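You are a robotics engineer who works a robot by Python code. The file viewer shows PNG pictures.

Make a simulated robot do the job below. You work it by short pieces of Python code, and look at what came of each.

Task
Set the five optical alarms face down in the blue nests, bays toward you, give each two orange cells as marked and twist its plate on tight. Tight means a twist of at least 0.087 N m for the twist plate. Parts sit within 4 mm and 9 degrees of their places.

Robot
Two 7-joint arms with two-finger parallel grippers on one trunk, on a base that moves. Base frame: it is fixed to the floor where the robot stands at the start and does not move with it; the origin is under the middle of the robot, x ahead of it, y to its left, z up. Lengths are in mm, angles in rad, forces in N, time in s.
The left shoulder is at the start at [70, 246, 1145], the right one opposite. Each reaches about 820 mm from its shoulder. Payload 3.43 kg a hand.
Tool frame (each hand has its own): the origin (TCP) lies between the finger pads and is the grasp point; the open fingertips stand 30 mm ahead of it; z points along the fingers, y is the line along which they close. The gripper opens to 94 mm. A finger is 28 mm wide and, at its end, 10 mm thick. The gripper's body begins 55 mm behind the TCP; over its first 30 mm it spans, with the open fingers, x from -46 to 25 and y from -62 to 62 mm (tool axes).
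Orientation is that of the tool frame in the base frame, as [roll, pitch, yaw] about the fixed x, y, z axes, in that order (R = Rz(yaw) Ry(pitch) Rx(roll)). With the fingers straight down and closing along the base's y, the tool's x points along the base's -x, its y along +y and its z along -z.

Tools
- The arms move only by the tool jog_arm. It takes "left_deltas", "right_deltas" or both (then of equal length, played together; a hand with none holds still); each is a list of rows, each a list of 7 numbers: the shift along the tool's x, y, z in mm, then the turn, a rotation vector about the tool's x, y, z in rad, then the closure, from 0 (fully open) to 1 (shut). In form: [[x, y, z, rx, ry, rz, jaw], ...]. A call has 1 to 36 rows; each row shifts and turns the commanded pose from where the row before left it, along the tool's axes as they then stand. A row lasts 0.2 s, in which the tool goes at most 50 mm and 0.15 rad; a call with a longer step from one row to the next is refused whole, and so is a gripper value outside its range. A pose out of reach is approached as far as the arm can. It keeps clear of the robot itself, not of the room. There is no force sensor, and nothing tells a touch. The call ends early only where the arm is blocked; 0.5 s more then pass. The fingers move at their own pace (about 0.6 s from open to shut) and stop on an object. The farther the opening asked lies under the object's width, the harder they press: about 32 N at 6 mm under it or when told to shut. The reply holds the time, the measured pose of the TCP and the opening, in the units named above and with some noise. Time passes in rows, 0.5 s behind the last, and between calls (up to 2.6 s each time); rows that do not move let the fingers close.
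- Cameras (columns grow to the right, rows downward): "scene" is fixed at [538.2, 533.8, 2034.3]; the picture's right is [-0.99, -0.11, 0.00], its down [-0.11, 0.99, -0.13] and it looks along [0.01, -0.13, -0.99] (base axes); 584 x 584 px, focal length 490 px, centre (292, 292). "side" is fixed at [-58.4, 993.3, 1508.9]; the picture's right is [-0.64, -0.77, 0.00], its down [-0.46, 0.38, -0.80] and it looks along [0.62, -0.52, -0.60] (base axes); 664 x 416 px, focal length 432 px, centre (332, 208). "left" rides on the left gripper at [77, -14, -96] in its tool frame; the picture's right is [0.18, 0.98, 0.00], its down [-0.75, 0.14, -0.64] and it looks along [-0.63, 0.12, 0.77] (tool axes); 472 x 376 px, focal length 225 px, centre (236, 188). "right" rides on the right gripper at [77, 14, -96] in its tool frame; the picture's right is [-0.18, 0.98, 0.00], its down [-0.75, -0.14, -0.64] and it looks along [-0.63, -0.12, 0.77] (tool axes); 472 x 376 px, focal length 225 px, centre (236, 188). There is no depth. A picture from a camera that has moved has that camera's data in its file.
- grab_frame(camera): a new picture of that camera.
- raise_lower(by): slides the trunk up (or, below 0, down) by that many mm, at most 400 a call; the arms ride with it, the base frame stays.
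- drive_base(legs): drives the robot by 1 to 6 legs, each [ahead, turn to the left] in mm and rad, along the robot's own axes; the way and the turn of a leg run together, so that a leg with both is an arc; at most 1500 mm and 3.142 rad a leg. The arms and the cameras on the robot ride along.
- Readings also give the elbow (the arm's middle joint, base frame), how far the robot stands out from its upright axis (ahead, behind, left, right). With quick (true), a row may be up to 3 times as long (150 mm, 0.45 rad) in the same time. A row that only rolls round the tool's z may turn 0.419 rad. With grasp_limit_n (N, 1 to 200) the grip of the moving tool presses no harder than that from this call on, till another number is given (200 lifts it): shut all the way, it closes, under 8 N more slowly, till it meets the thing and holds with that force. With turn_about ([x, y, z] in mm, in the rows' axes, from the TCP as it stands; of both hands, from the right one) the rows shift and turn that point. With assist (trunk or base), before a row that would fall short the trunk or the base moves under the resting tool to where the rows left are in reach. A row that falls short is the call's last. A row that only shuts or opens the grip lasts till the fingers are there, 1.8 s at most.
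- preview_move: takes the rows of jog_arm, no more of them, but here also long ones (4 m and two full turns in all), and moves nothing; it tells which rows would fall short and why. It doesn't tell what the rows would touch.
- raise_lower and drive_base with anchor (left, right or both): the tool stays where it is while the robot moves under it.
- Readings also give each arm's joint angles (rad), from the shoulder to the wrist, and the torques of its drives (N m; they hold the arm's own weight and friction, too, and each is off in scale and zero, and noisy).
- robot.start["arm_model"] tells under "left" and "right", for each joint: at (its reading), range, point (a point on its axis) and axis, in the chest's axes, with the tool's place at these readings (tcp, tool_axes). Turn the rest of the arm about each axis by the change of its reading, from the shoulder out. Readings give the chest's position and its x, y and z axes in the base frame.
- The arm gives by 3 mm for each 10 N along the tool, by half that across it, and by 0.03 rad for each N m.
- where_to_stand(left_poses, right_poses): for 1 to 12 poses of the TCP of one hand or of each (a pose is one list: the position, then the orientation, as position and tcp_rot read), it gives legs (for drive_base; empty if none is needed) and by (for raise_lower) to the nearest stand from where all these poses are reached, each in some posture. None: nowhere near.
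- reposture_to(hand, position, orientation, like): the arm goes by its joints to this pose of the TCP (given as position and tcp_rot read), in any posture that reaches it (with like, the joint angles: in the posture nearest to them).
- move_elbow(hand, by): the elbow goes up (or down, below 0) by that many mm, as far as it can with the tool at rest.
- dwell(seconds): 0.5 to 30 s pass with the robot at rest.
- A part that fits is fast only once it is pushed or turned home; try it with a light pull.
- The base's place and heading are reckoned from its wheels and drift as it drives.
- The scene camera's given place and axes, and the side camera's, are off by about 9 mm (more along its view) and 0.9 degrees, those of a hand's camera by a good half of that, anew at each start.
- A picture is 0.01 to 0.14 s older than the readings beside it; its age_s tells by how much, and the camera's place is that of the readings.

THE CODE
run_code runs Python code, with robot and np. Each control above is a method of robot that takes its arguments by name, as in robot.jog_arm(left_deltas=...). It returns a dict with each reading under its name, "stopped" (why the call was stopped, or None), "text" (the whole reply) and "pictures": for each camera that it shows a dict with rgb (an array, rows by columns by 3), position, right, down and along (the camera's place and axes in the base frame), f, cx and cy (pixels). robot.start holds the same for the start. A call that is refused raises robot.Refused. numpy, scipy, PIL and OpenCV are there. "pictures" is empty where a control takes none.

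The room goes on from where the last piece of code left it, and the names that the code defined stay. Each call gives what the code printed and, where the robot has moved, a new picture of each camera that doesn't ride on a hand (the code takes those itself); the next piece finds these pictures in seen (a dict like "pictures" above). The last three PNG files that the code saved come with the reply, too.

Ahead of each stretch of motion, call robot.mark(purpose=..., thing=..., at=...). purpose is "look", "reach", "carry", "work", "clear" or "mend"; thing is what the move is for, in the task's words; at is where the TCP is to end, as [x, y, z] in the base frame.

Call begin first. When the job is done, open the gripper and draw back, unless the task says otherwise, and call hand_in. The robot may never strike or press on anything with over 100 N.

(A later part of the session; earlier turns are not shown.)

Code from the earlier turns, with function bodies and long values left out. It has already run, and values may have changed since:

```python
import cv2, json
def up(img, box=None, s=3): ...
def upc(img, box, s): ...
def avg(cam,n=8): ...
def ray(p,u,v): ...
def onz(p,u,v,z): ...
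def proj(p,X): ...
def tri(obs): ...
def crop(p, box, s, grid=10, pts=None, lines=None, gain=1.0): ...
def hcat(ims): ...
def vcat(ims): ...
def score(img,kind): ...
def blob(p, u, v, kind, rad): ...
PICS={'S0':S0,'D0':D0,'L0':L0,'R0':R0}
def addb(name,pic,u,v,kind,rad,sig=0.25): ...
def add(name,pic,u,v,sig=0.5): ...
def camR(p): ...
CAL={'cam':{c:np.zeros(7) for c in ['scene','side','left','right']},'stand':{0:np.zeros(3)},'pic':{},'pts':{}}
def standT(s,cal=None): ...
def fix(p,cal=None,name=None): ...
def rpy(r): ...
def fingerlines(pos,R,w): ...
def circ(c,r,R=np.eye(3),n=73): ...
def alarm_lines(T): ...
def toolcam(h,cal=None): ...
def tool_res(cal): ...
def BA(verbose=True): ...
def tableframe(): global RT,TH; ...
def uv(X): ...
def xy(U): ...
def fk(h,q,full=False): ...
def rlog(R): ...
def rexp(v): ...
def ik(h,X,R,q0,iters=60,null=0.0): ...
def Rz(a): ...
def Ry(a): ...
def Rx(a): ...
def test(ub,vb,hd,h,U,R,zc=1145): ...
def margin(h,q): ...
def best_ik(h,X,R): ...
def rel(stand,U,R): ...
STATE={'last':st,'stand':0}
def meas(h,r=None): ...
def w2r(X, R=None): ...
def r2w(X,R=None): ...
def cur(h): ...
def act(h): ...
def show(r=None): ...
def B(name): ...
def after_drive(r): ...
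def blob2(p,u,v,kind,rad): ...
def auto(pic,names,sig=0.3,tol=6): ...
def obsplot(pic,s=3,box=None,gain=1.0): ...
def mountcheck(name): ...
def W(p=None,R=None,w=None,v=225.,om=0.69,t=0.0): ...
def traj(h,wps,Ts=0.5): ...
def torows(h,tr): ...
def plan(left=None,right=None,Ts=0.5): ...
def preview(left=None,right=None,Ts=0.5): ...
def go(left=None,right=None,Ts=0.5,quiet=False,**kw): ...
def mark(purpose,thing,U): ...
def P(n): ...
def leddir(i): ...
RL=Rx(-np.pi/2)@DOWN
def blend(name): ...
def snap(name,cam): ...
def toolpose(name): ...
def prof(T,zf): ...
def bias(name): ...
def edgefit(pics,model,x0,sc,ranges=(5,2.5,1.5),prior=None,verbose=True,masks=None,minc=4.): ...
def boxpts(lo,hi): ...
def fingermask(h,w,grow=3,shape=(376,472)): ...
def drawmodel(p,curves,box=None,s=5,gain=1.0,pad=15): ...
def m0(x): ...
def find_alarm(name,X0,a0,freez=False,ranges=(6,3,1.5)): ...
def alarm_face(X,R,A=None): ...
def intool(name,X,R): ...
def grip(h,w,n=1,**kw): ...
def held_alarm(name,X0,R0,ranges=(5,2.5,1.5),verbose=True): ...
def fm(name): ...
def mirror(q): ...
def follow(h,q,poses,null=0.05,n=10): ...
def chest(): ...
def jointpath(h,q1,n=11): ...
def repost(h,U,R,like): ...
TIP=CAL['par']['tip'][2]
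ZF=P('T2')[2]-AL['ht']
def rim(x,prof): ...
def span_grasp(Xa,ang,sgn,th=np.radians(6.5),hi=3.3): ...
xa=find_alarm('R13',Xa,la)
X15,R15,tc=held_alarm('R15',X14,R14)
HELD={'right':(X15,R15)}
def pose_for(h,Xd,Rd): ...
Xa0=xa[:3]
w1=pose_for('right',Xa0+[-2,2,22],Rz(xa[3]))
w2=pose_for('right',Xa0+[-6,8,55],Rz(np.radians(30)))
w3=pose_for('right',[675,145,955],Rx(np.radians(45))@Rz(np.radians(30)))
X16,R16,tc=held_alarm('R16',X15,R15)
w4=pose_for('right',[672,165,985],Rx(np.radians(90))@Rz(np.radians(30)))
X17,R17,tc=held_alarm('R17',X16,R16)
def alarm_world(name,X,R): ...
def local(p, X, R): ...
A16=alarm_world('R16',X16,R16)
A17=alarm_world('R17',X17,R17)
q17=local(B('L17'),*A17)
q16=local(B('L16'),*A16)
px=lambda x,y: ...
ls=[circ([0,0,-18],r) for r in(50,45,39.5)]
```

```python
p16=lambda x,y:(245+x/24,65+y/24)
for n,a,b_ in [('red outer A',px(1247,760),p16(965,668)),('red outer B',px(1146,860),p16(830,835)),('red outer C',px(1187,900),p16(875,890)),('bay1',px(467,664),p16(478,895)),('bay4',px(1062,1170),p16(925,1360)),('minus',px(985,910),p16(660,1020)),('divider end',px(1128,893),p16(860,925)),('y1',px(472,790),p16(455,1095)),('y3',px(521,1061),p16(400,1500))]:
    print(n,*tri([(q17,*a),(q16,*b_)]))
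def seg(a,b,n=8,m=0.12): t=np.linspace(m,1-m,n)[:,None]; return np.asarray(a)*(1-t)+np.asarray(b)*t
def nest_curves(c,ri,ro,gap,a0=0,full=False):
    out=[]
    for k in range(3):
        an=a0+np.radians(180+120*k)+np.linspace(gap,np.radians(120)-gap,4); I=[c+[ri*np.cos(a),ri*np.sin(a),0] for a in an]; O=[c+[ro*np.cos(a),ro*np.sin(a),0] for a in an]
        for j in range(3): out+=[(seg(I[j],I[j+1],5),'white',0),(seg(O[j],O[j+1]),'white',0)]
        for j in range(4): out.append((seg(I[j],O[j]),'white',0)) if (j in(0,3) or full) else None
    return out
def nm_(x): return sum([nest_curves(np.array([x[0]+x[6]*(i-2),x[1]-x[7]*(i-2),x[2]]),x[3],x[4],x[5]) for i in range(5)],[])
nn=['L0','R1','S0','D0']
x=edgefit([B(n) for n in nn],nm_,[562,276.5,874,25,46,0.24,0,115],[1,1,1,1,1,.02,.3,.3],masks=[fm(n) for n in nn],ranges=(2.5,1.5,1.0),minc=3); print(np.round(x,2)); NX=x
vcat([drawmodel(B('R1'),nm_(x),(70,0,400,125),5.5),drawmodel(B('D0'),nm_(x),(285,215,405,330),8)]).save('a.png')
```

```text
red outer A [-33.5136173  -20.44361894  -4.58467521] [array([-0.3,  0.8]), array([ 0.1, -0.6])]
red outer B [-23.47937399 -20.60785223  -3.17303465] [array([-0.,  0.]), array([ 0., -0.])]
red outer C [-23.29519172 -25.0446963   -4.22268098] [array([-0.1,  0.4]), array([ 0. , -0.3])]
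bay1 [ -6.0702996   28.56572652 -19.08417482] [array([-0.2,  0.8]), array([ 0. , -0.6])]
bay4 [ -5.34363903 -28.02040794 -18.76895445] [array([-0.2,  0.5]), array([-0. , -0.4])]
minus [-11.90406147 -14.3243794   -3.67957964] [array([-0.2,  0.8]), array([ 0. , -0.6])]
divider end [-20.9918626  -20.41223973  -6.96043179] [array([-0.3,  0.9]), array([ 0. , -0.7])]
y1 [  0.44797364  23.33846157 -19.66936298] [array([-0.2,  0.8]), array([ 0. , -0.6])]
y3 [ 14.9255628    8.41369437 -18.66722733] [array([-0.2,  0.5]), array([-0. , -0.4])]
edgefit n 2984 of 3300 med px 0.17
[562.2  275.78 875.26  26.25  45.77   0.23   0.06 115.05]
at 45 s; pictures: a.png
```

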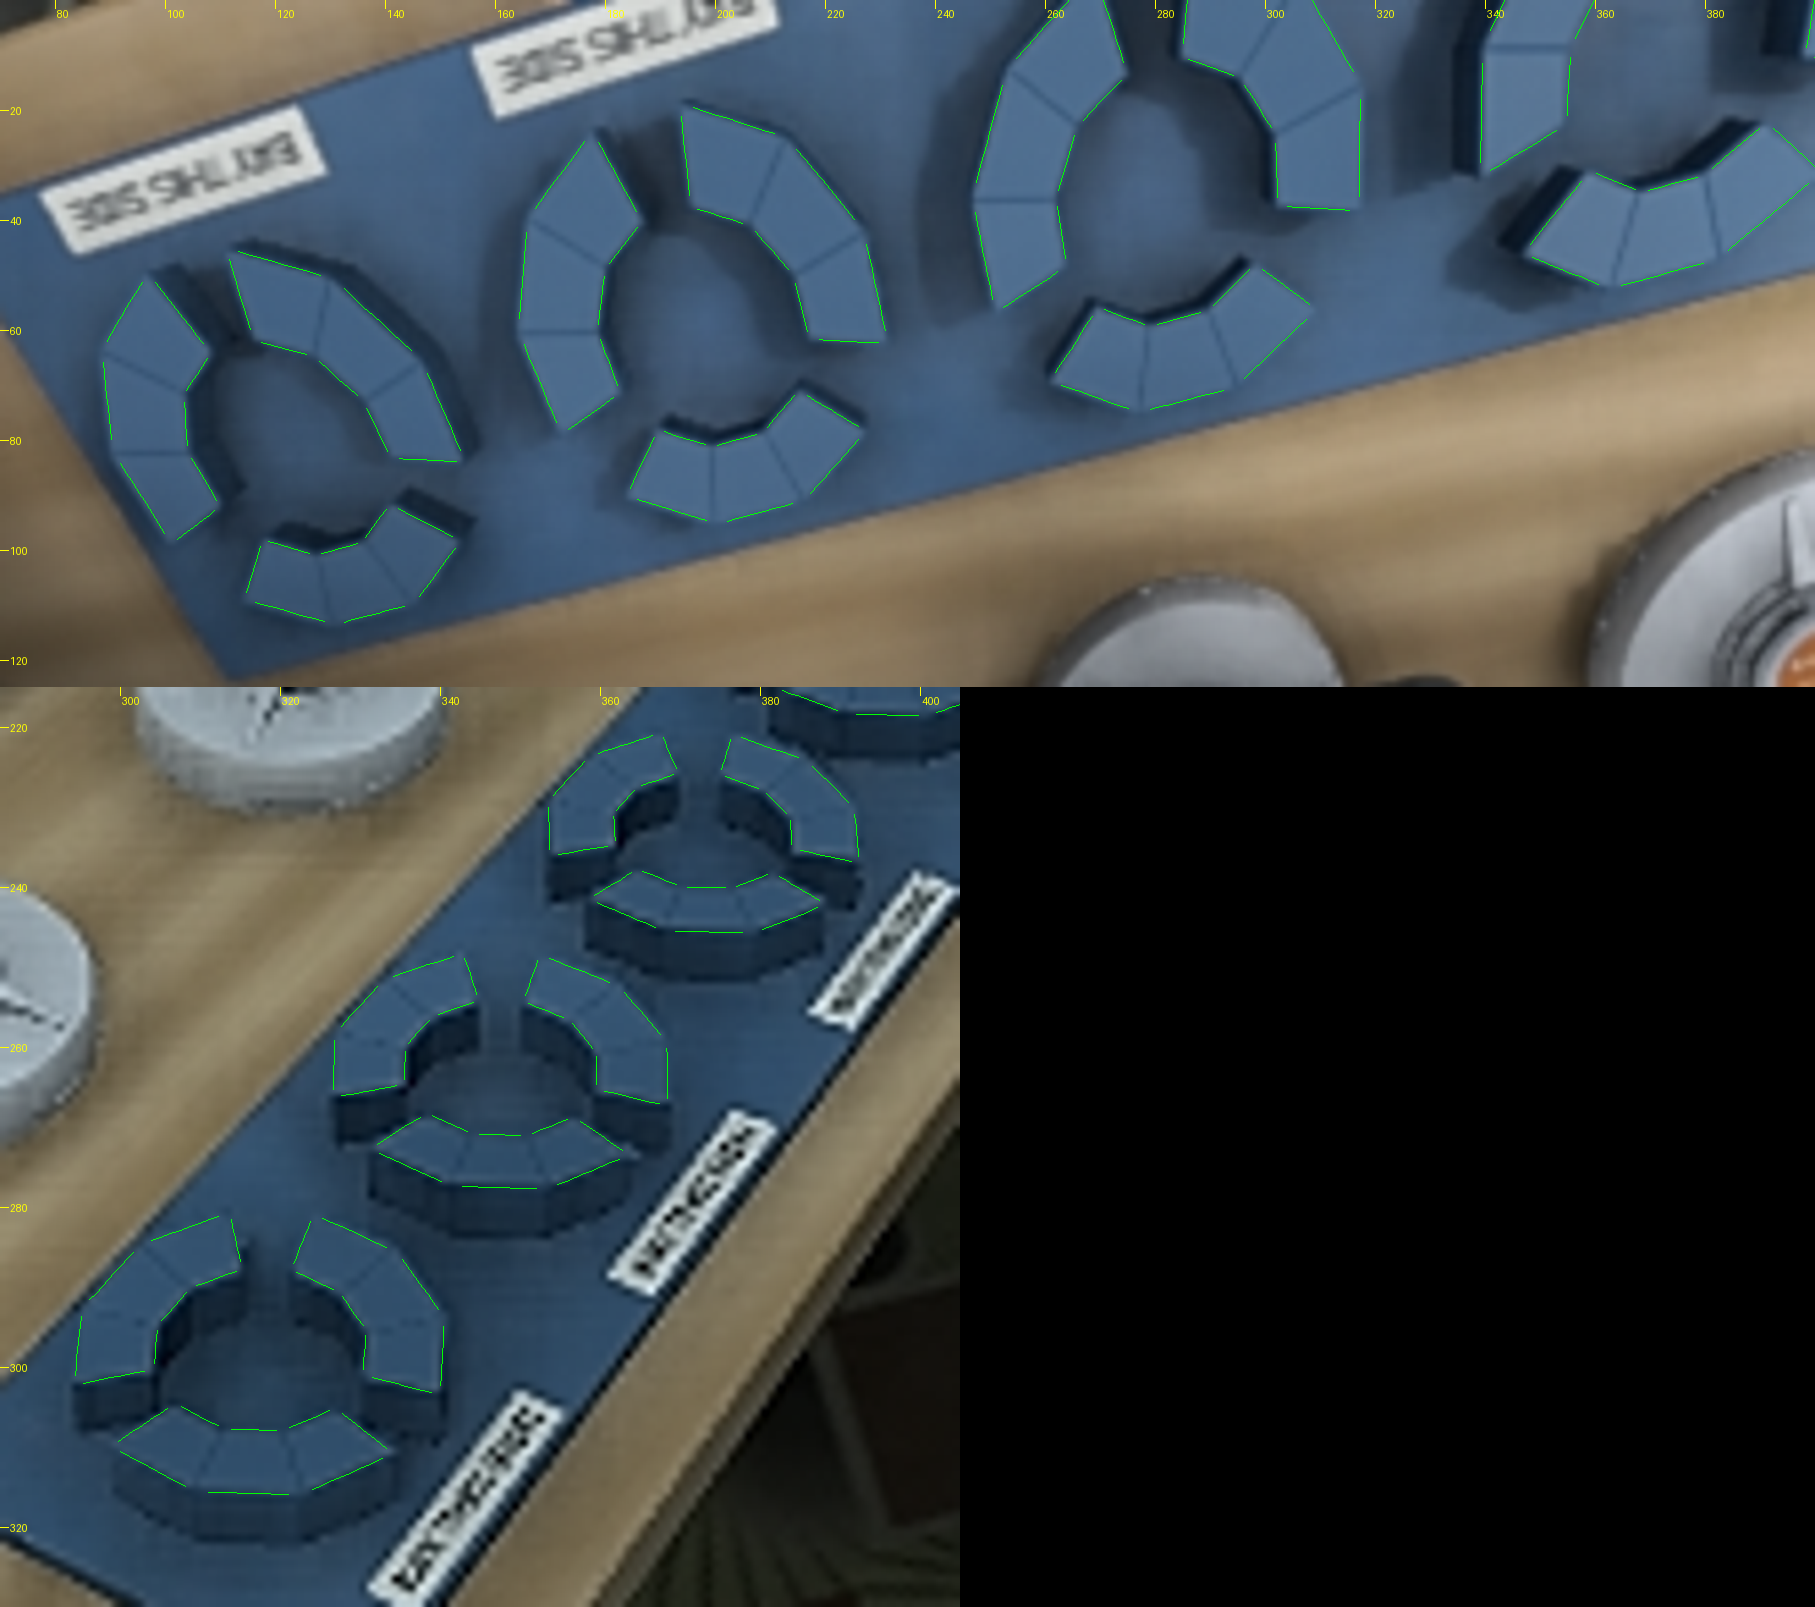

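```python
def score(img,kind):
    f=img.astype(float); r,g,b=f[...,0],f[...,1],f[...,2]
    if kind=='orange': return (r-b)
    if kind=='dark': return -(r+g+b)/3
    if kind=='white': return (r+g+b)/3
    if kind=='red': return r-g
    if kind=='yellow': return (r+g)/2-b
def NEST(i): return np.array([NX[0]+NX[6]*(i-3),NX[1]-NX[7]*(i-3),NX[2]])
BK=dict(z=-18.5,go=44.0,gi=38.3,x0=-5.8,x1=-36.3,hy=28.4,ya=0.6,yb=14.7,yc=8.4,yd=23.4)
def arc(r,z,a0,a1,n): t=np.radians(np.linspace(a0,a1,n)); return np.stack([r*np.cos(t),r*np.sin(t),0*t+z],1)
def alarm_back(X,R,K=None):
    K=K or BK; z=K['z']; f=lambda p:X+p@R.T
    c=[(f(arc(K['go'],z,-135,135,90)),'white',0),(f(arc(K['gi'],z,-128,128,80)),'white',0),
       (f(seg([K['x0'],-K['hy'],z],[K['x0'],K['hy'],z],30,.05)),'white',0),(f(seg([K['x0'],K['hy'],z],[-24,K['hy'],z],10)),'white',0),(f(seg([K['x0'],-K['hy'],z],[-24,-K['hy'],z],10)),'white',0)]
    Y=[[K['ya'],K['yc'],z],[K['yb'],K['yc'],z],[K['yb'],K['yd'],z],[K['ya'],K['yd'],z]]
    return c+[(f(seg(Y[i],Y[(i+1)%4],10)),'yellow',0) for i in range(4)]
keys=['go','gi','x0','hy','ya','yb','yc','yd']
def mb(x): return alarm_back(x[:3],rexp(x[3:6]),dict(BK,**dict(zip(keys,x[6:]))))
x=edgefit([q17],mb,[0]*6+[BK[k] for k in keys],[1,1,1,.02,.02,.02]+[1]*8,prior=np.array([3,3,.3,.02,.02,.03]+[2]*8),masks=[fm('L17')],ranges=(2,1.2)); print(np.round(x,3)); BK.update(dict(zip(keys,x[6:])))
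def back_in_tool(name,X0,R0,ranges=(4,2,1.2),pr=(6,6,6,.06,.06,.15)):
    h=PICS[name]['cam']; tc=dict(toolcam(h)); tc['rgb']=PICS[name]['rgb']
    x=edgefit([tc],lambda x:alarm_back(X0+x[:3],R0@rexp(x[3:])),[0]*6,[1,1,1,.02,.02,.02],masks=[fm(name)],ranges=ranges,prior=np.array(pr))
    return X0+x[:3],R0@rexp(x[3:]),tc
Xl,Rl,tc=back_in_tool('L17',*intool('L17',*A17)); print(Xl,intool('L17',*A17)[0])
drawmodel(tc,alarm_back(Xl,Rl),s=8,gain=1.6).save('a.png')
# receiving grasp in the alarm frame: tool z along the face normal, tool y toward the bay (sgn -1) or the lamp (+1)
def take_pose(sgn,depth=8.5):
    y=np.array([sgn,0,0.]); z=np.array([0,0,1.]); return np.array([(BK['x0']+50)/2,0,BK['z']+depth-TIP]),np.stack([np.cross(y,z),y,z],1)
FD=np.diag([1.,-1,-1])     # alarm face down, lamp away from the robot
Xc,Rc=cur('left'); Aw=(Xc+Rc@Xl,Rc@Rl)
for sgn in(-1,1):
    tX,tR=take_pose(sgn); G=(Aw[0]+Aw[1]@tX,Aw[1]@tR)
    for N in(3,4,5):
        print('sgn',sgn,'N',N,end=' '); preview(left=[W(G[0]+[0,30,0],G[1]),W(*G),W(G[0]+[0,30,10]),W(NEST(N)+FD@tX+[0,0,45],FD@tR),W(NEST(N)+FD@tX)])
```

```text
edgefit n 274 of 260 med px 0.08
[-0.836  0.334  0.003  0.007 -0.001  0.007 44.155 38.449 -5.133 28.253  1.398 15.601  8.016 22.908]
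edgefit n 266 of 260 med px 0.07
[ 0.40916723  0.23621797 95.04424521] [-0.47888258  0.09899762 95.04033449]
sgn -1 N 3 25 rows: every row is in reach
sgn -1 N 4 25 rows: every row is in reach
sgn -1 N 5 25 rows: left hand would fall short: row 22, 23, 24, 25 (row 22: the arm would meet the robot's body; short by 9.0 mm and 0.07 rad; the last pose is in reach with the trunk moved by -50.0 mm; with assist the robot looks for a place from which the rows are in reach)
sgn 1 N 3 33 rows: every row is in reach
sgn 1 N 4 33 rows: every row is in reach
sgn 1 N 5 33 rows: left hand would fall short: row 33 (row 33: the arm would meet the other arm; short by 4.0 mm and 0.0 rad; the last pose is in reach with the trunk moved by -50.0 mm; with assist the robot looks for a place from which the rows are in reach)
at 45 s; pictures: scene, side, a.png
```

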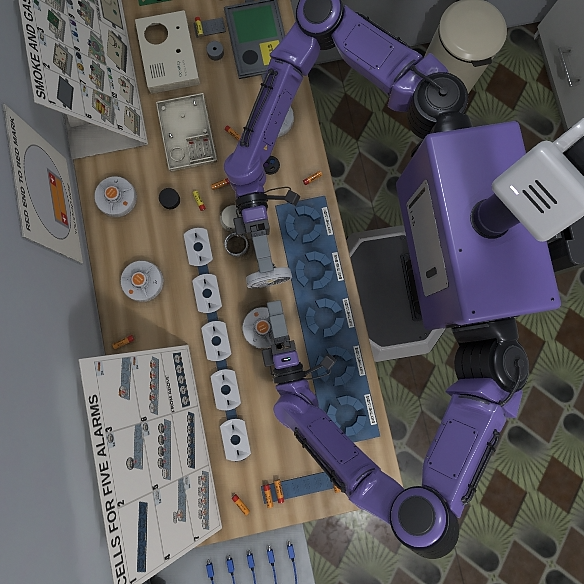

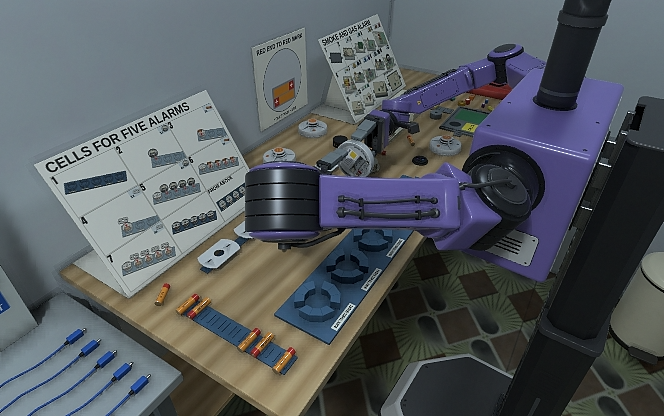

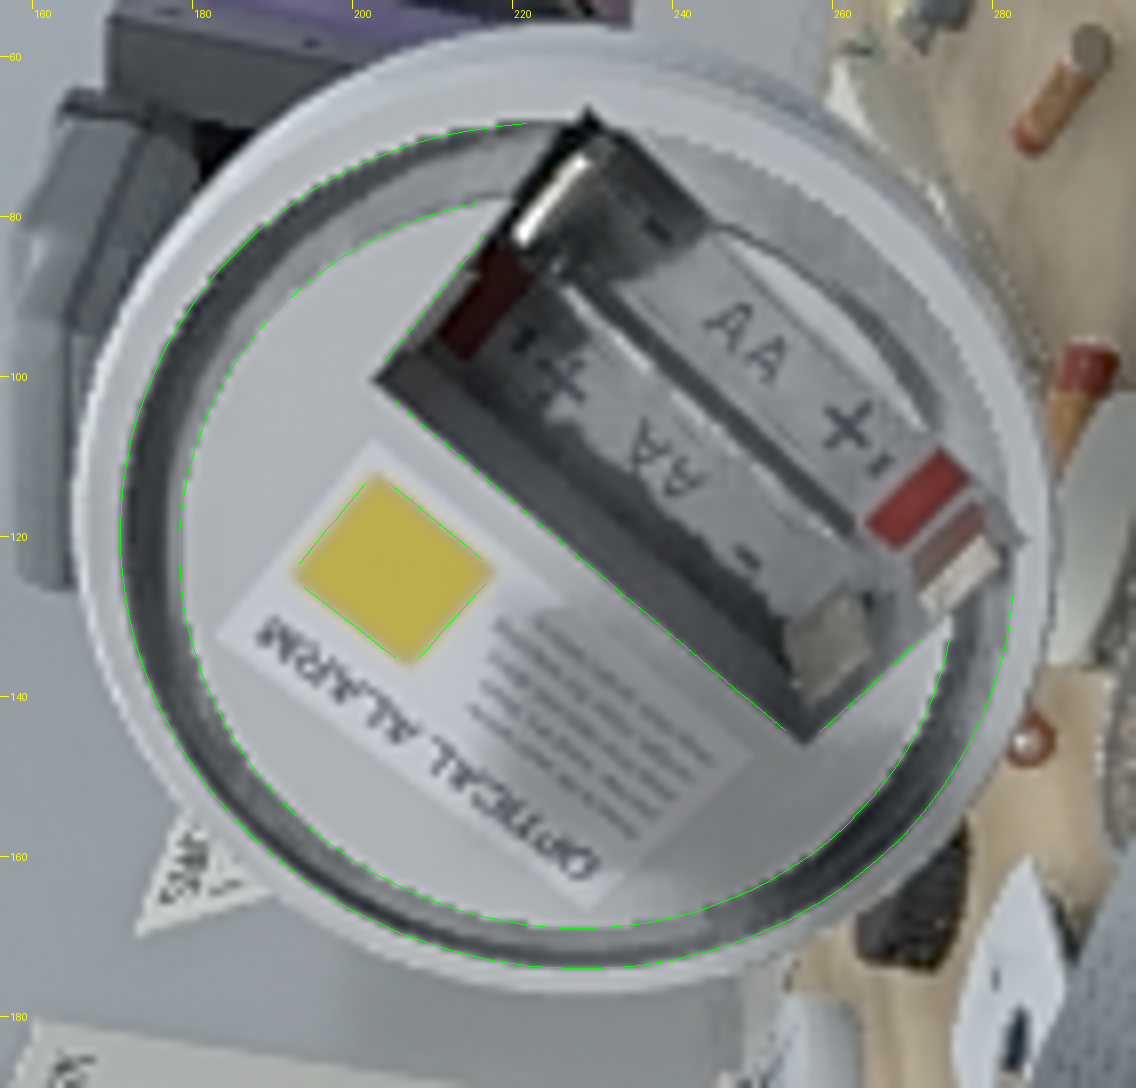

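```python
tX,tR=take_pose(-1); G=(Aw[0]+Aw[1]@tX,Aw[1]@tR)
mark('reach','optical alarm 1',G[0])
go(left=[W(G[0]-22*G[1][:,2],G[1],65)],Ts=0.4)
snap('L18','left'); Xc,Rc=cur('left')
Xl,Rl,tc=back_in_tool('L18',Rc.T@(Aw[0]-Xc),Rc.T@Aw[1]); Aw=(Xc+Rc@Xl,Rc@Rl); G2=(Aw[0]+Aw[1]@tX,Aw[1]@tR); print(G2[0]-G[0],rlog(G2[1]@G[1].T))
drawmodel(tc,alarm_back(Xl,Rl),s=6,gain=1.6,pad=30).save('a.png')
```

```text
left bench [690.4 227.  996.2] err [-0.2 -1.1 -0.5] [ 0.002 -0.001 -0.004] w 64.4 q [ 2.07  0.72  0.51  1.94  1.27 -1.07  0.25] elb [ 535.  607. 1234.]
right bench [ 673.   136.5 1000.9] err [ 0.4  1.1 -0.7] [ 0.002 -0.002  0.003] w 71.9 q [ 1.49  1.    1.31  1.96  0.23 -0.75 -0.15] elb [ 459. -294. 1123.]
t 47.8 stopped None chest [168.7, 252.1, 1144.3]
edgefit n 245 of 260 med px 0.14
[-1.42300842 -0.18994727  0.78316778] [-0.00318943 -0.00120098  0.00339138]
at 48 s; pictures: scene, side, a.png
```

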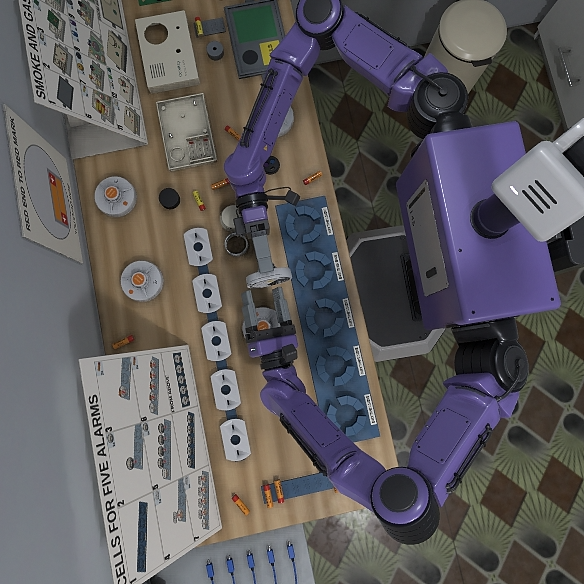

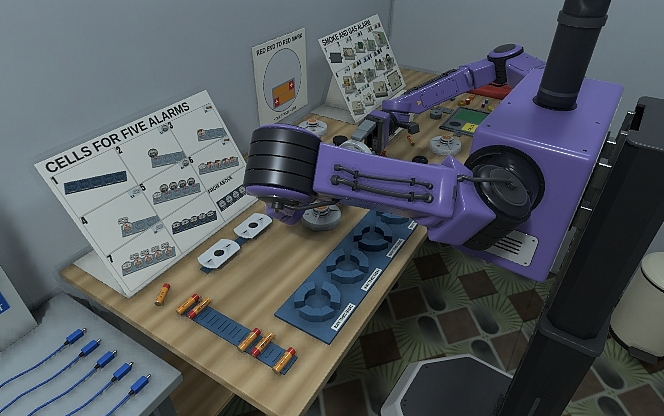

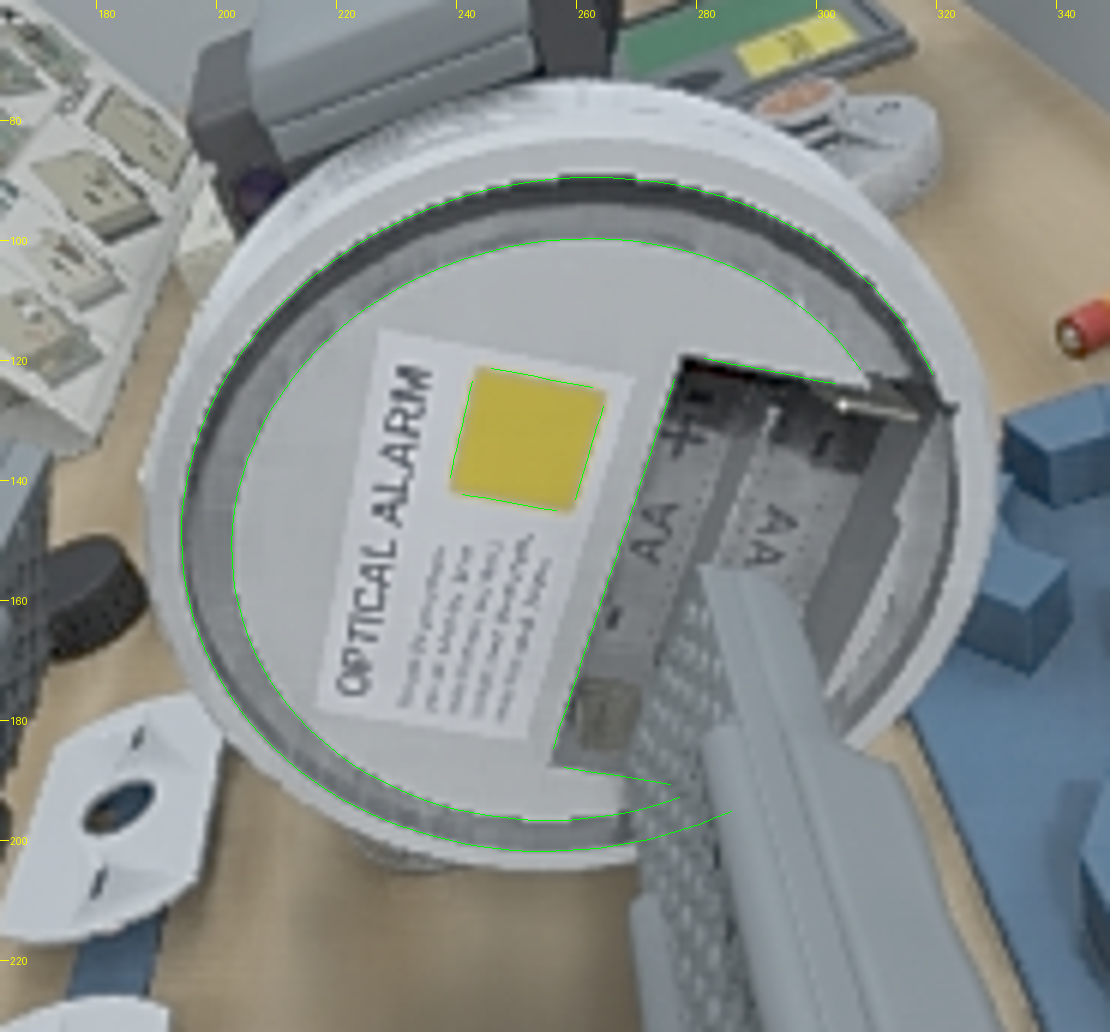

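```python
G=G2
go(left=[W(G[0]-10*G[1][:,2],G[1],v=40),W(G[0],v=30)],Ts=0.3)
snap('L19','left');snap('R19','right'); Xc,Rc=cur('left')
Xl,Rl,tc=back_in_tool('L19',Rc.T@(Aw[0]-Xc),Rc.T@Aw[1]); print(Xl,-tR.T@tX,rlog(Rl@tR))
X19,R19,_=held_alarm('R19',*HELD['right']); print(X19,rlog(R19@HELD['right'][1].T))
drawmodel(tc,alarm_back(Xl,Rl),s=6,gain=1.6,pad=30).save('a.png')
```

```text
left bench [690.2 206.3 999.3] err [0.9 0.4 2. ] [ 0.004 -0.001  0.002] w 64.4 q [ 2.04  0.69  0.56  1.95  1.31 -1.02  0.2 ] elb [ 543.  595. 1230.]
right bench [ 673.1  136.5 1000.8] err [ 0.5  1.1 -0.8] [ 0.002 -0.002  0.003] w 71.9 q [ 1.49  1.    1.31  1.96  0.23 -0.75 -0.15] elb [ 459. -293. 1123.]
t 49.1 stopped None chest [168.8, 252.1, 1144.3]
edgefit n 227 of 260 med px 0.12
[-0.18747964 23.73865772 39.89431565] [ 0.         22.4335205  39.15606132] [-0.00319952  0.00621822 -0.00107997]
edgefit n 169 of 210 med px 0.15
[  0.8489618  -13.07529139  31.18949405] [-0.00421541 -0.00091622  0.00111296]
at 49 s; pictures: scene, side, a.png
```

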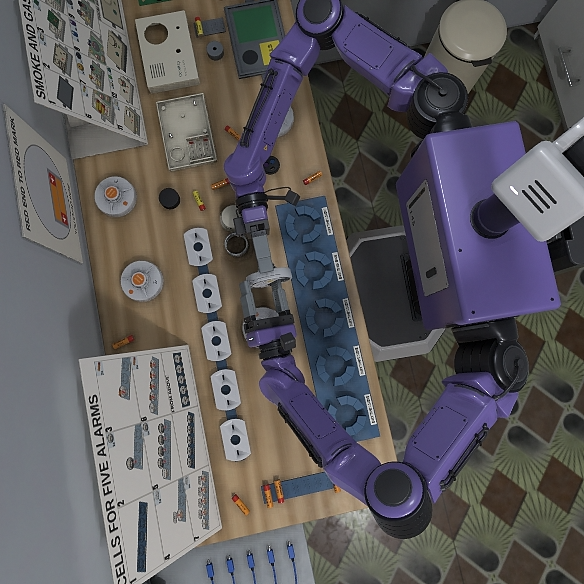

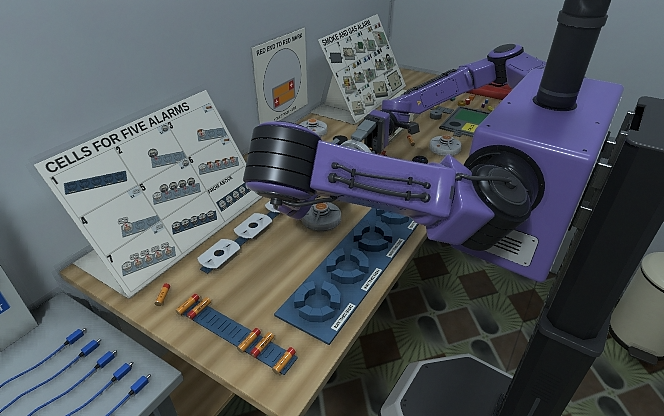

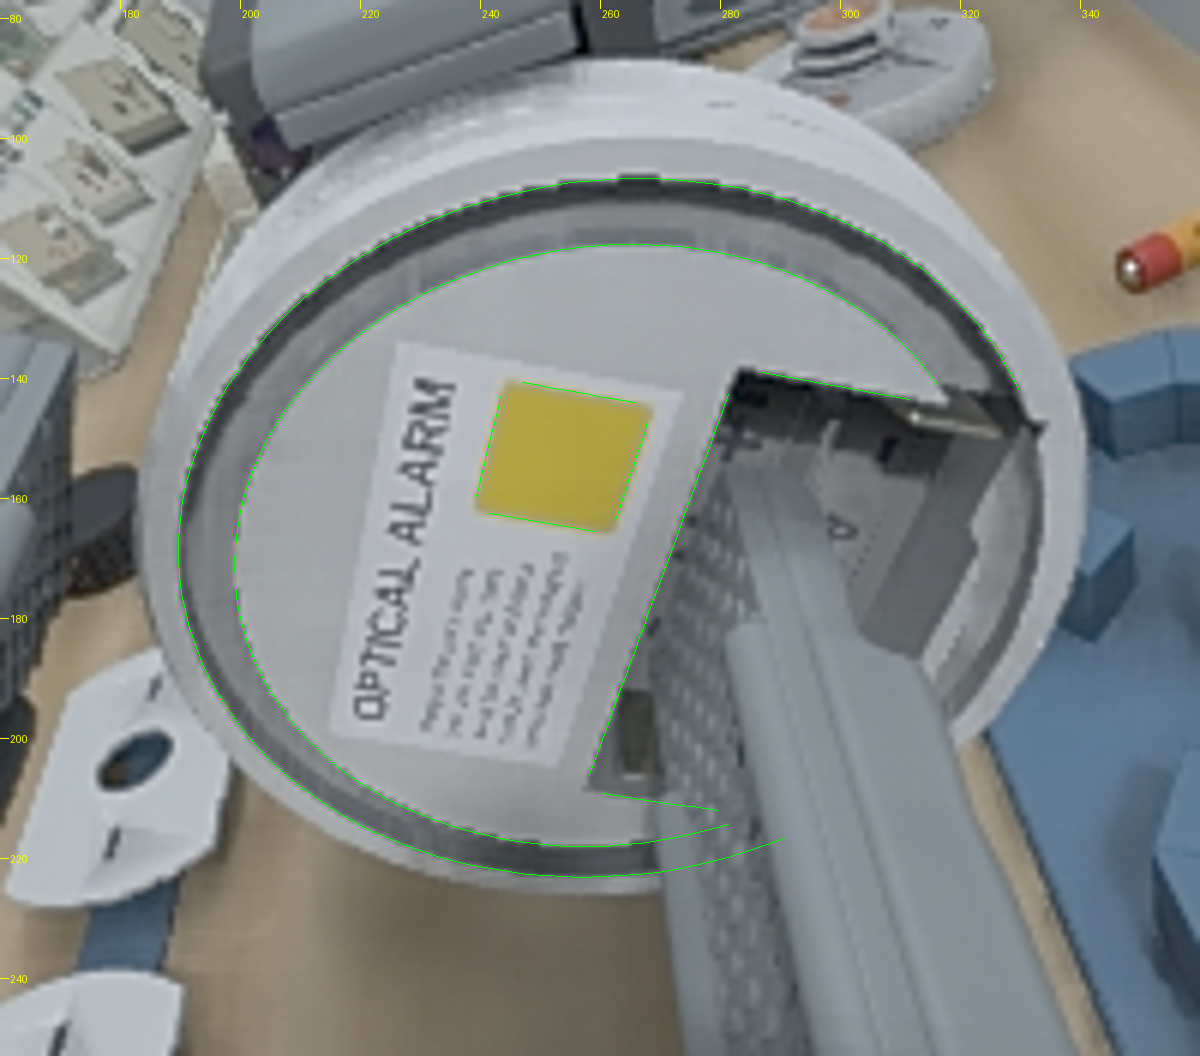

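```python
r=grip('left',44)
if 51<r['left_grip_width']<58:
    Xr,Rr_=cur('right')
    mark('clear','optical alarm 1',Xr-55*Rr_[:,2])
    r=grip('right',90)
    snap('L20','left'); Xl,Rl,tc=back_in_tool('L20',Xl,Rl); print(Xl,rlog(Rl@tR)); HELD['left']=(Xl,Rl)
    drawmodel(tc,alarm_back(Xl,Rl),s=6,gain=1.6,pad=30).save('a.png')
```

```text
left bench [689.7 206.  998.8] err [0.4 0.1 1.5] [ 0.007 -0.002 -0.004] w 53.0 q [ 2.04  0.68  0.56  1.95  1.31 -1.02  0.2 ] elb [ 544.  596. 1228.]
right bench [ 673.8  136.3 1001.7] err [1.2 0.8 0.1] [ 0.002 -0.004 -0.001] w 71.9 q [ 1.49  1.    1.31  1.96  0.23 -0.75 -0.16] elb [ 459. -293. 1123.]
t 49.7 stopped None chest [168.7, 252.1, 1144.3]
left bench [690.5 206.2 999. ] err [1.2 0.3 1.7] [ 0.007 -0.001 -0.001] w 53.0 q [ 2.04  0.68  0.56  1.95  1.31 -1.02  0.2 ] elb [ 543.  598. 1226.]
right bench [ 671.9  136.6 1001.7] err [-0.7  1.1  0.1] [ 0.002 -0.001 -0.   ] w 89.8 q [ 1.49  1.    1.31  1.96  0.23 -0.75 -0.16] elb [ 459. -293. 1123.]
t 50.3 stopped None chest [168.6, 252.1, 1144.3]
edgefit n 210 of 260 med px 0.13
[-0.10221926 22.04726126 39.79276602] [-0.00747259  0.006998   -0.00194047]
at 50 s; pictures: scene, side, a.png
```

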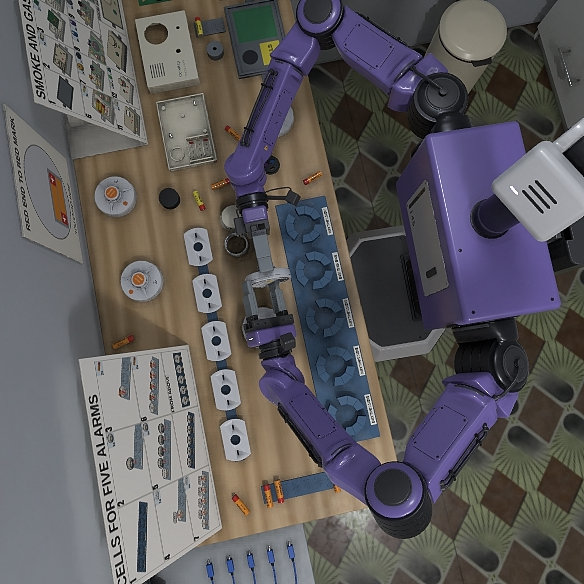

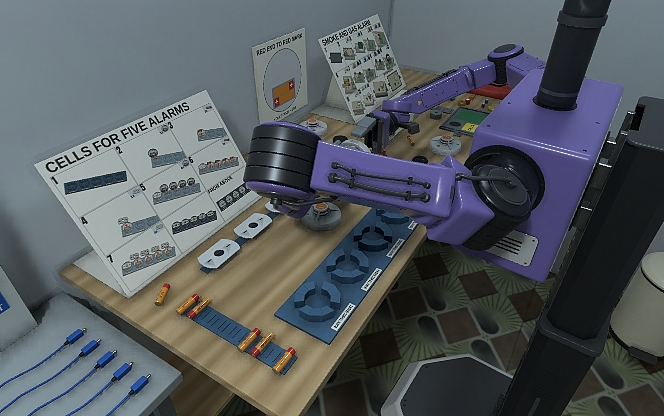

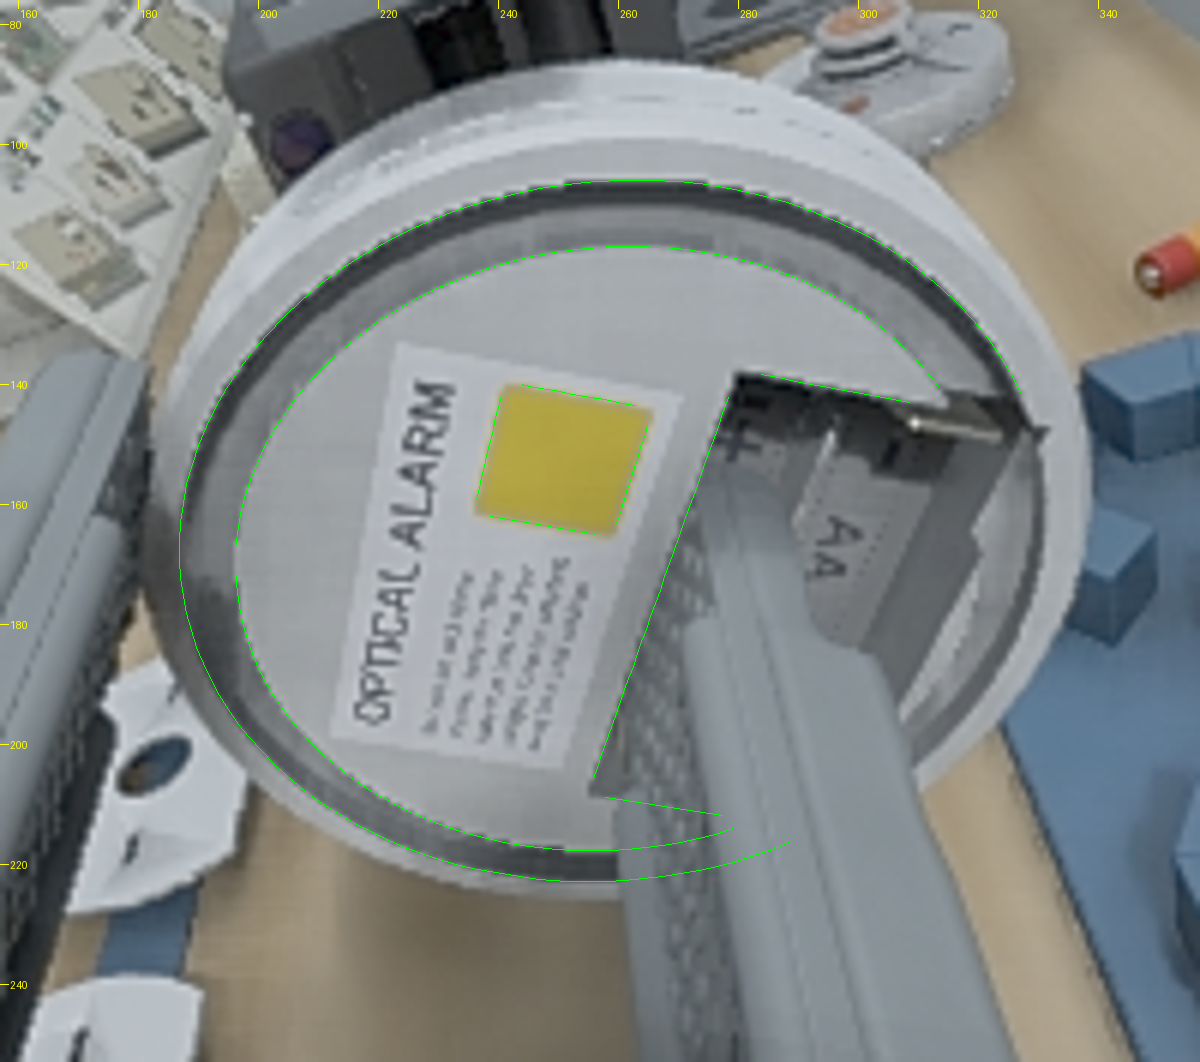

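```python
Sf=B('S0'); print('tab',onz(Sf,267,82,855),'box',onz(Sf,240,78,858),onz(Sf,292,68,858))
Xr,Rr_=cur('right')
X5=np.r_[P('T5')[:2],ZF]; g5,Rg5=span_grasp(X5,leddir(5)+np.pi,-1)
wr=[W(Xr-50*Rr_[:,2],v=120),W(g5+[20,70,85],Rg5),W(g5+[0,0,48],Rg5,v=170)]
pp=pose_for('left',NEST(4)+[0,0,42],FD)
wl=[W(t=0.7),W(pp[0]+[10,8,28],pp[1]),W(*pp,v=90)]
preview(left=wl,right=wr)
def sim(left=None,right=None,Ts=0.5,every=2):
    T,n=plan(left,right,Ts)
    for k in range(0,n,every): print(k,*[f"{h[0]} {np.round(T[h][k][0])} z{np.round(T[h][k][1][:,2],1)} cam{np.round(T[h][k][0]+T[h][k][1]@[90,0,-105])}" for h in T])
sim(wl,wr)
```

```text
tab [ 574.14653153 -341.1625136   855.        ] box [ 639.20958175 -363.80764331  858.        ] [ 504.37905415 -363.84186075  858.        ]
20 rows: every row is in reach
0 l [689. 206. 997.] z[ 0. -1. -0.] cam[ 642.  310. 1075.] r [ 673.  131. 1002.] z[ 0.   1.  -0.1] cam[ 583.   26. 1013.]
2 l [689. 206. 997.] z[ 0. -1. -0.] cam[ 642.  310. 1075.] r [ 672.   96. 1005.] z[ 0.   1.  -0.1] cam[ 581.   -8. 1018.]
4 l [686. 205. 997.] z[ 0.  -1.  -0.1] cam[ 639.  304. 1081.] r [ 661.   47. 1004.] z[ 0.   1.  -0.3] cam[ 567.  -50. 1037.]
6 l [672. 199. 995.] z[ 0.1 -1.  -0.3] cam[ 625.  274. 1102.] r [645.  -5. 999.] z[ 0.1  0.8 -0.5] cam[ 549.  -84. 1058.]
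8 l [656. 193. 993.] z[ 0.1 -0.8 -0.5] cam[ 613.  235. 1118.] r [630. -56. 994.] z[ 0.1  0.7 -0.7] cam[ 533. -112. 1075.]
10 l [641. 187. 991.] z[ 0.1 -0.7 -0.7] cam[ 605.  194. 1125.] r [ 615. -108.  990.] z[ 0.1  0.5 -0.9] cam[ 519. -136. 1086.]
12 l [625. 181. 989.] z[ 0.1 -0.5 -0.9] cam[ 599.  152. 1122.] r [ 599. -159.  985.] z[ 0.1  0.2 -1. ] cam[ 507. -157. 1089.]
14 l [609. 174. 987.] z[ 0.1 -0.2 -1. ] cam[ 595.  112. 1110.] r [ 584. -211.  970.] z[ 0.   0.1 -1. ] cam[ 495. -193. 1074.]
16 l [594. 168. 980.] z[ 0. -0. -1.] cam[ 591.   81. 1088.] r [ 572. -252.  949.] z[ 0.   0.1 -1. ] cam[ 483. -233. 1053.]
18 l [585. 161. 961.] z[ 0.  0. -1.] cam[ 584.   71. 1065.] r [ 571. -257.  946.] z[ 0.   0.1 -1. ] cam[ 482. -238. 1050.]
at 50 s; pictures: scene, side
```

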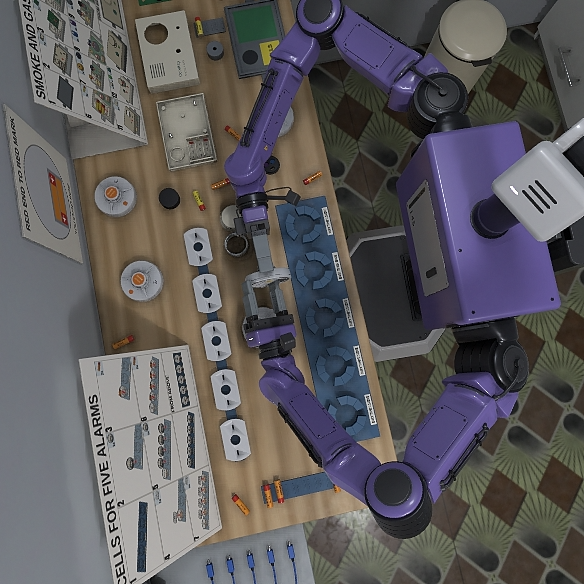

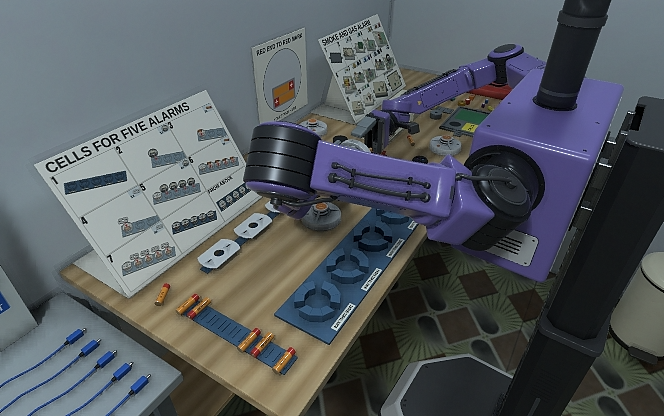

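```python
mark('carry','optical alarm 1',pose_for('left',NEST(4),FD)[0])
go(left=wl,right=wr)
snap('L21','left');snap('R21','right')
Xl,Rl,tc=back_in_tool('L21',*HELD['left']); print(Xl-HELD['left'][0],rlog(Rl@HELD['left'][1].T)); HELD['left']=(Xl,Rl)
def static_curves():
    c=sum([nest_curves(NEST(i),NX[3],NX[4],NX[5]) for i in range(1,6)],[])
    C=[P(n) for n in('C1','C2','C3','C4')]
    return c+[(seg(C[i],C[(i+1)%4],80 if i%2 else 20,.02),'orange',0) for i in range(4)]
hcat([drawmodel(B('L21'),[c for c in static_curves() if ((c[0]-B('L21')['position'])@B('L21')['along']>20).all()],(0,0,472,280),2.6,gain=1.3),crop(B('R21'),(100,20,380,280),2.7,20)]).save('a.png')
```

```text
left bench [586.1 160.8 955.9] err [ 2.1  0.5 -1.3] [ 0.002 -0.001 -0.001] w 53.0 q [ 2.76 -0.27  0.72  2.02  0.08 -0.78  2.67] elb [ 433.  334. 1391.]
right bench [ 570.2 -257.8  944.9] err [-0.3 -0.5 -0.7] [-0.     0.002  0.   ] w 89.8 q [ 1.98  1.85  1.18  2.15 -0.95 -1.92  1.24] elb [ 236. -340. 1113.]
t 55.9 stopped None chest [168.7, 251.8, 1144.8]
edgefit n 212 of 260 med px 0.11
[ 0.45206121  0.02724346 -0.03366232] [-0.00307787  0.00337017 -0.00270383]
at 56 s; pictures: scene, side, a.png
```

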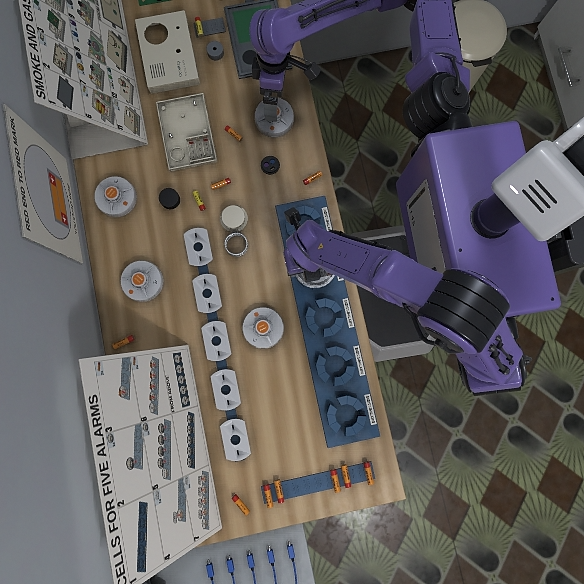

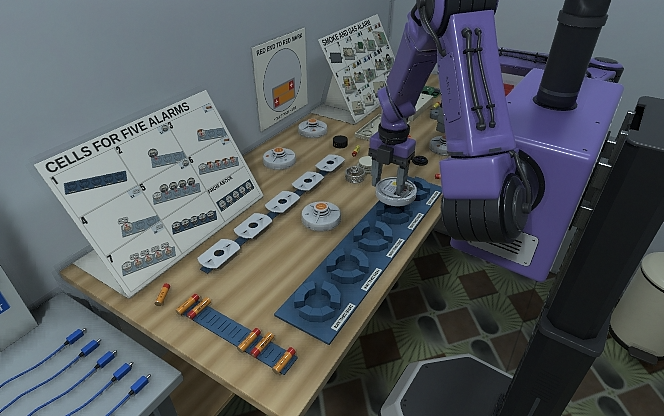

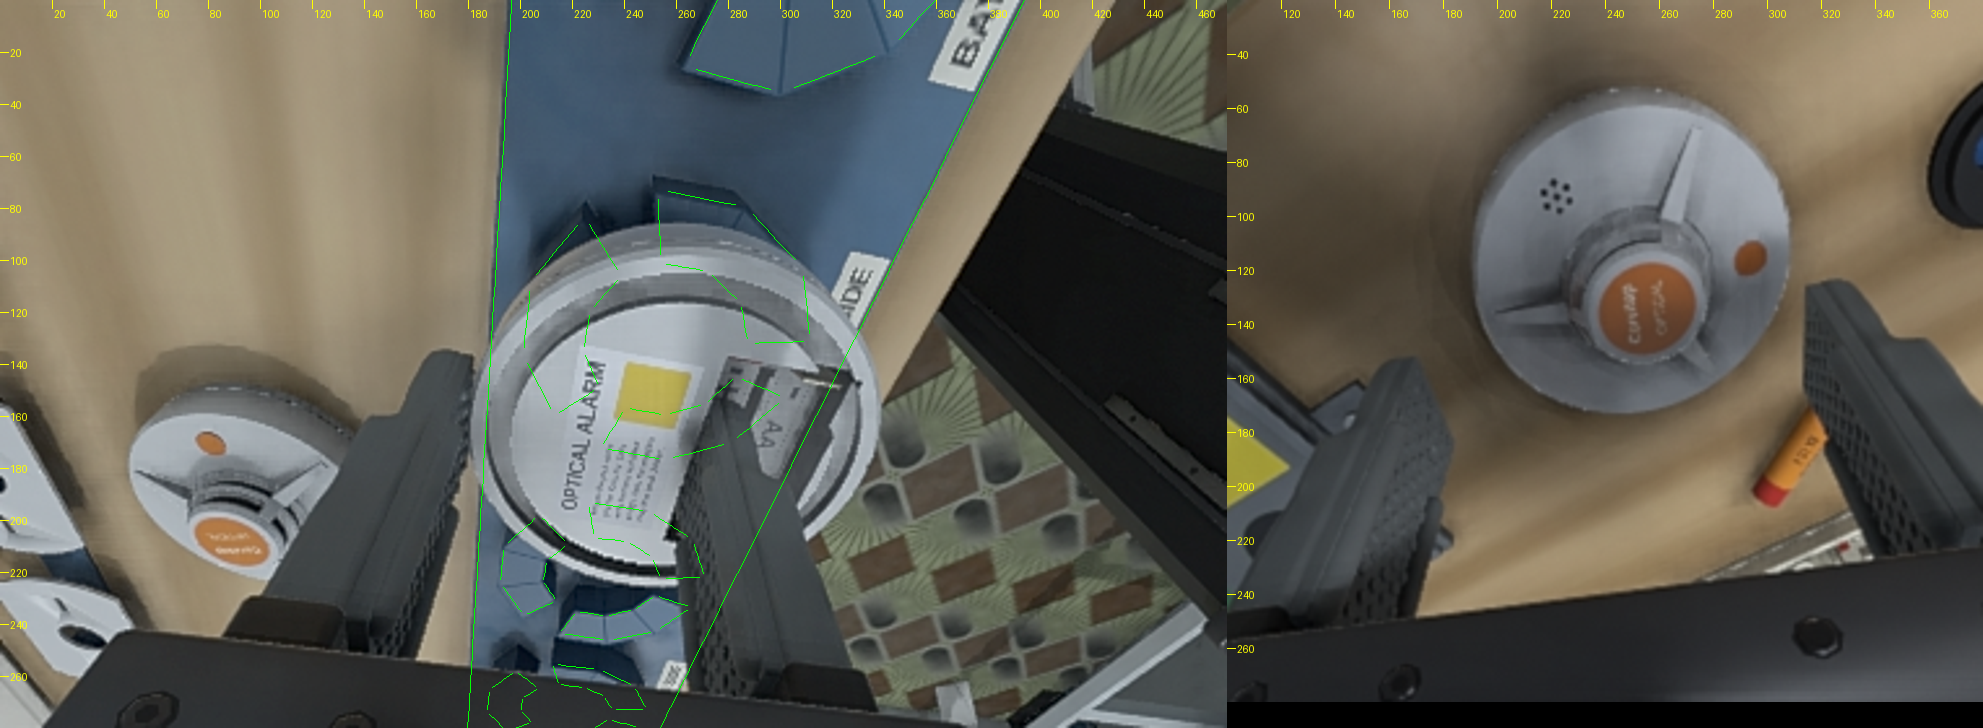

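```python
PLACED={}   # nest -> (X,R) of the alarm
def hullmask(p,pts,grow=3):
    m=np.zeros(p['rgb'].shape[:2],np.uint8); pts=pts[(pts-p['position'])@p['along']>15]
    if len(pts)<3: return m
    q=np.clip(proj(p,pts),-3000,3000); cv2.fillConvexPoly(m,cv2.convexHull(np.round(q).astype(np.int32)),1); return cv2.dilate(m,np.ones((2*grow+1,2*grow+1),np.uint8))
def alarm_hull(X,R): return X+np.vstack([circ([0,0,-19],51),circ([0,0,1],48),circ([0,0,19.5],17)])@R.T
def locate(name,extra_mask=None,curves=None,ranges=(3,1.5,1.0),pr=(1.5,1.5,1.2,.003,.003,.004),skip=()):
    """pose correction of a hand picture from the tray; stored so that B(name) includes it"""
    CAL['pic'].pop(name,None); p=B(name); m=fm(name).copy()
    for k,(X,R) in PLACED.items(): m|=hullmask(p,alarm_hull(X,R))
    if extra_mask is not None: m|=extra_mask
    cs=curves if curves is not None else static_curves()
    cs=[(c[0][(c[0]-p['position'])@p['along']>40],)+tuple(c[1:]) for c in cs]; cs=[c for c in cs if len(c[0])>2]
    o=toolpose(name)[0]
    x=edgefit([p],lambda x:[((c[0]-o-x[:3])@rexp(x[3:])+o,)+tuple(c[1:]) for c in cs],[0]*6,[1,1,1,.01,.01,.01],masks=[m],ranges=ranges,prior=np.array(pr)/3,minc=3)
    Rs,ts=standT(PICS[name]['stand']); M=Rs.T@RT; dR=rexp(x[3:]); d=x[:3]+(dR-np.eye(3))@(p['position']-o)
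    CAL['pic'][name]=np.r_[M@d,M@x[3:]]; print('locate',name,np.round(x[:3],2),np.round(x[3:],4)); return m
def corrected(name,X,R):
    """command that brings the tool to the true pose X,R, given where the picture shows it now"""
    Xt,Rt=toolpose(name); Xc,Rc=r2w(*PICS[name]['cmd']); return X-(Xt-Xc),(Rc@Rt.T)@R
p=B('L21'); m=locate('L21',hullmask(p,alarm_hull(*alarm_world('L21',Xl,Rl))))
print(bias('L21'),rlog(toolpose('L21')[1]@cur('left')[1].T))
tgt=corrected('L21',*pose_for('left',NEST(4)+[0,0,0.5],FD))
go(left=[W(tgt[0]+[0,0,24],tgt[1],v=60),W(tgt[0]+[0,0,8],v=50),W(tgt[0],v=25)],Ts=0.3)
snap('L22','left');snap('D22','side'); X2,R2,tc=back_in_tool('L22',Xl,Rl); print(X2-Xl,rlog(R2@Rl.T),STATE['last']['left_joint torques'],PICS['L21']['read']['left_joint torques'])
p=B('L22'); m=locate('L22',hullmask(p,alarm_hull(*alarm_world('L22',X2,R2)))); Aw=alarm_world('L22',X2,R2); print(Aw[0]-NEST(4),rlog(Aw[1]@FD.T))
hcat([crop(B('L22'),(140,0,420,280),3.6,20,gain=1.3),crop(B('D22'),(355,160,445,250),10,10,gain=1.3)]).save('a.png')
```

```text
edgefit n 145 of 1025 med px 0.19
locate L21 [-0.64 -1.21 -1.28] [0.0071 0.     0.0001]
[ 1.12464826 -1.48252895 -2.31215393] [ 0.00837867 -0.00110819 -0.00105133]
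left bench [582.5 162.  920.5] err [-0.3 -0.   2.4] [0.007 0.002 0.   ] w 53.0 q [ 2.63 -0.27  0.71  2.02 -0.11 -0.68  2.78] elb [ 467.  332. 1374.]
right bench [ 569.8 -257.8  945.2] err [-0.7 -0.5 -0.4] [-0.001  0.     0.   ] w 89.8 q [ 1.98  1.85  1.19  2.15 -0.95 -1.92  1.24] elb [ 236. -340. 1113.]
t 57.8 stopped None chest [166.0, 251.2, 1145.4]
edgefit n 212 of 260 med px 0.11
[-0.01776233  0.00625086 -0.00980491] [-0.00022336 -0.00068647 -0.00004866] [7.94, 6.09, 0.62, -4.07, -0.04, -0.17, -0.01] [8.78, 7.35, 0.54, -5.47, -0.09, 0.06, -0.05]
edgefit n 111 of 1025 med px 0.21
locate L22 [ 0.51 -0.78 -0.77] [ 0.0087  0.0008 -0.001 ]
[0.03854045 0.38837878 3.65229735] [0.00777189 0.00404838 0.00089621]
at 58 s; pictures: scene, side, a.png
```

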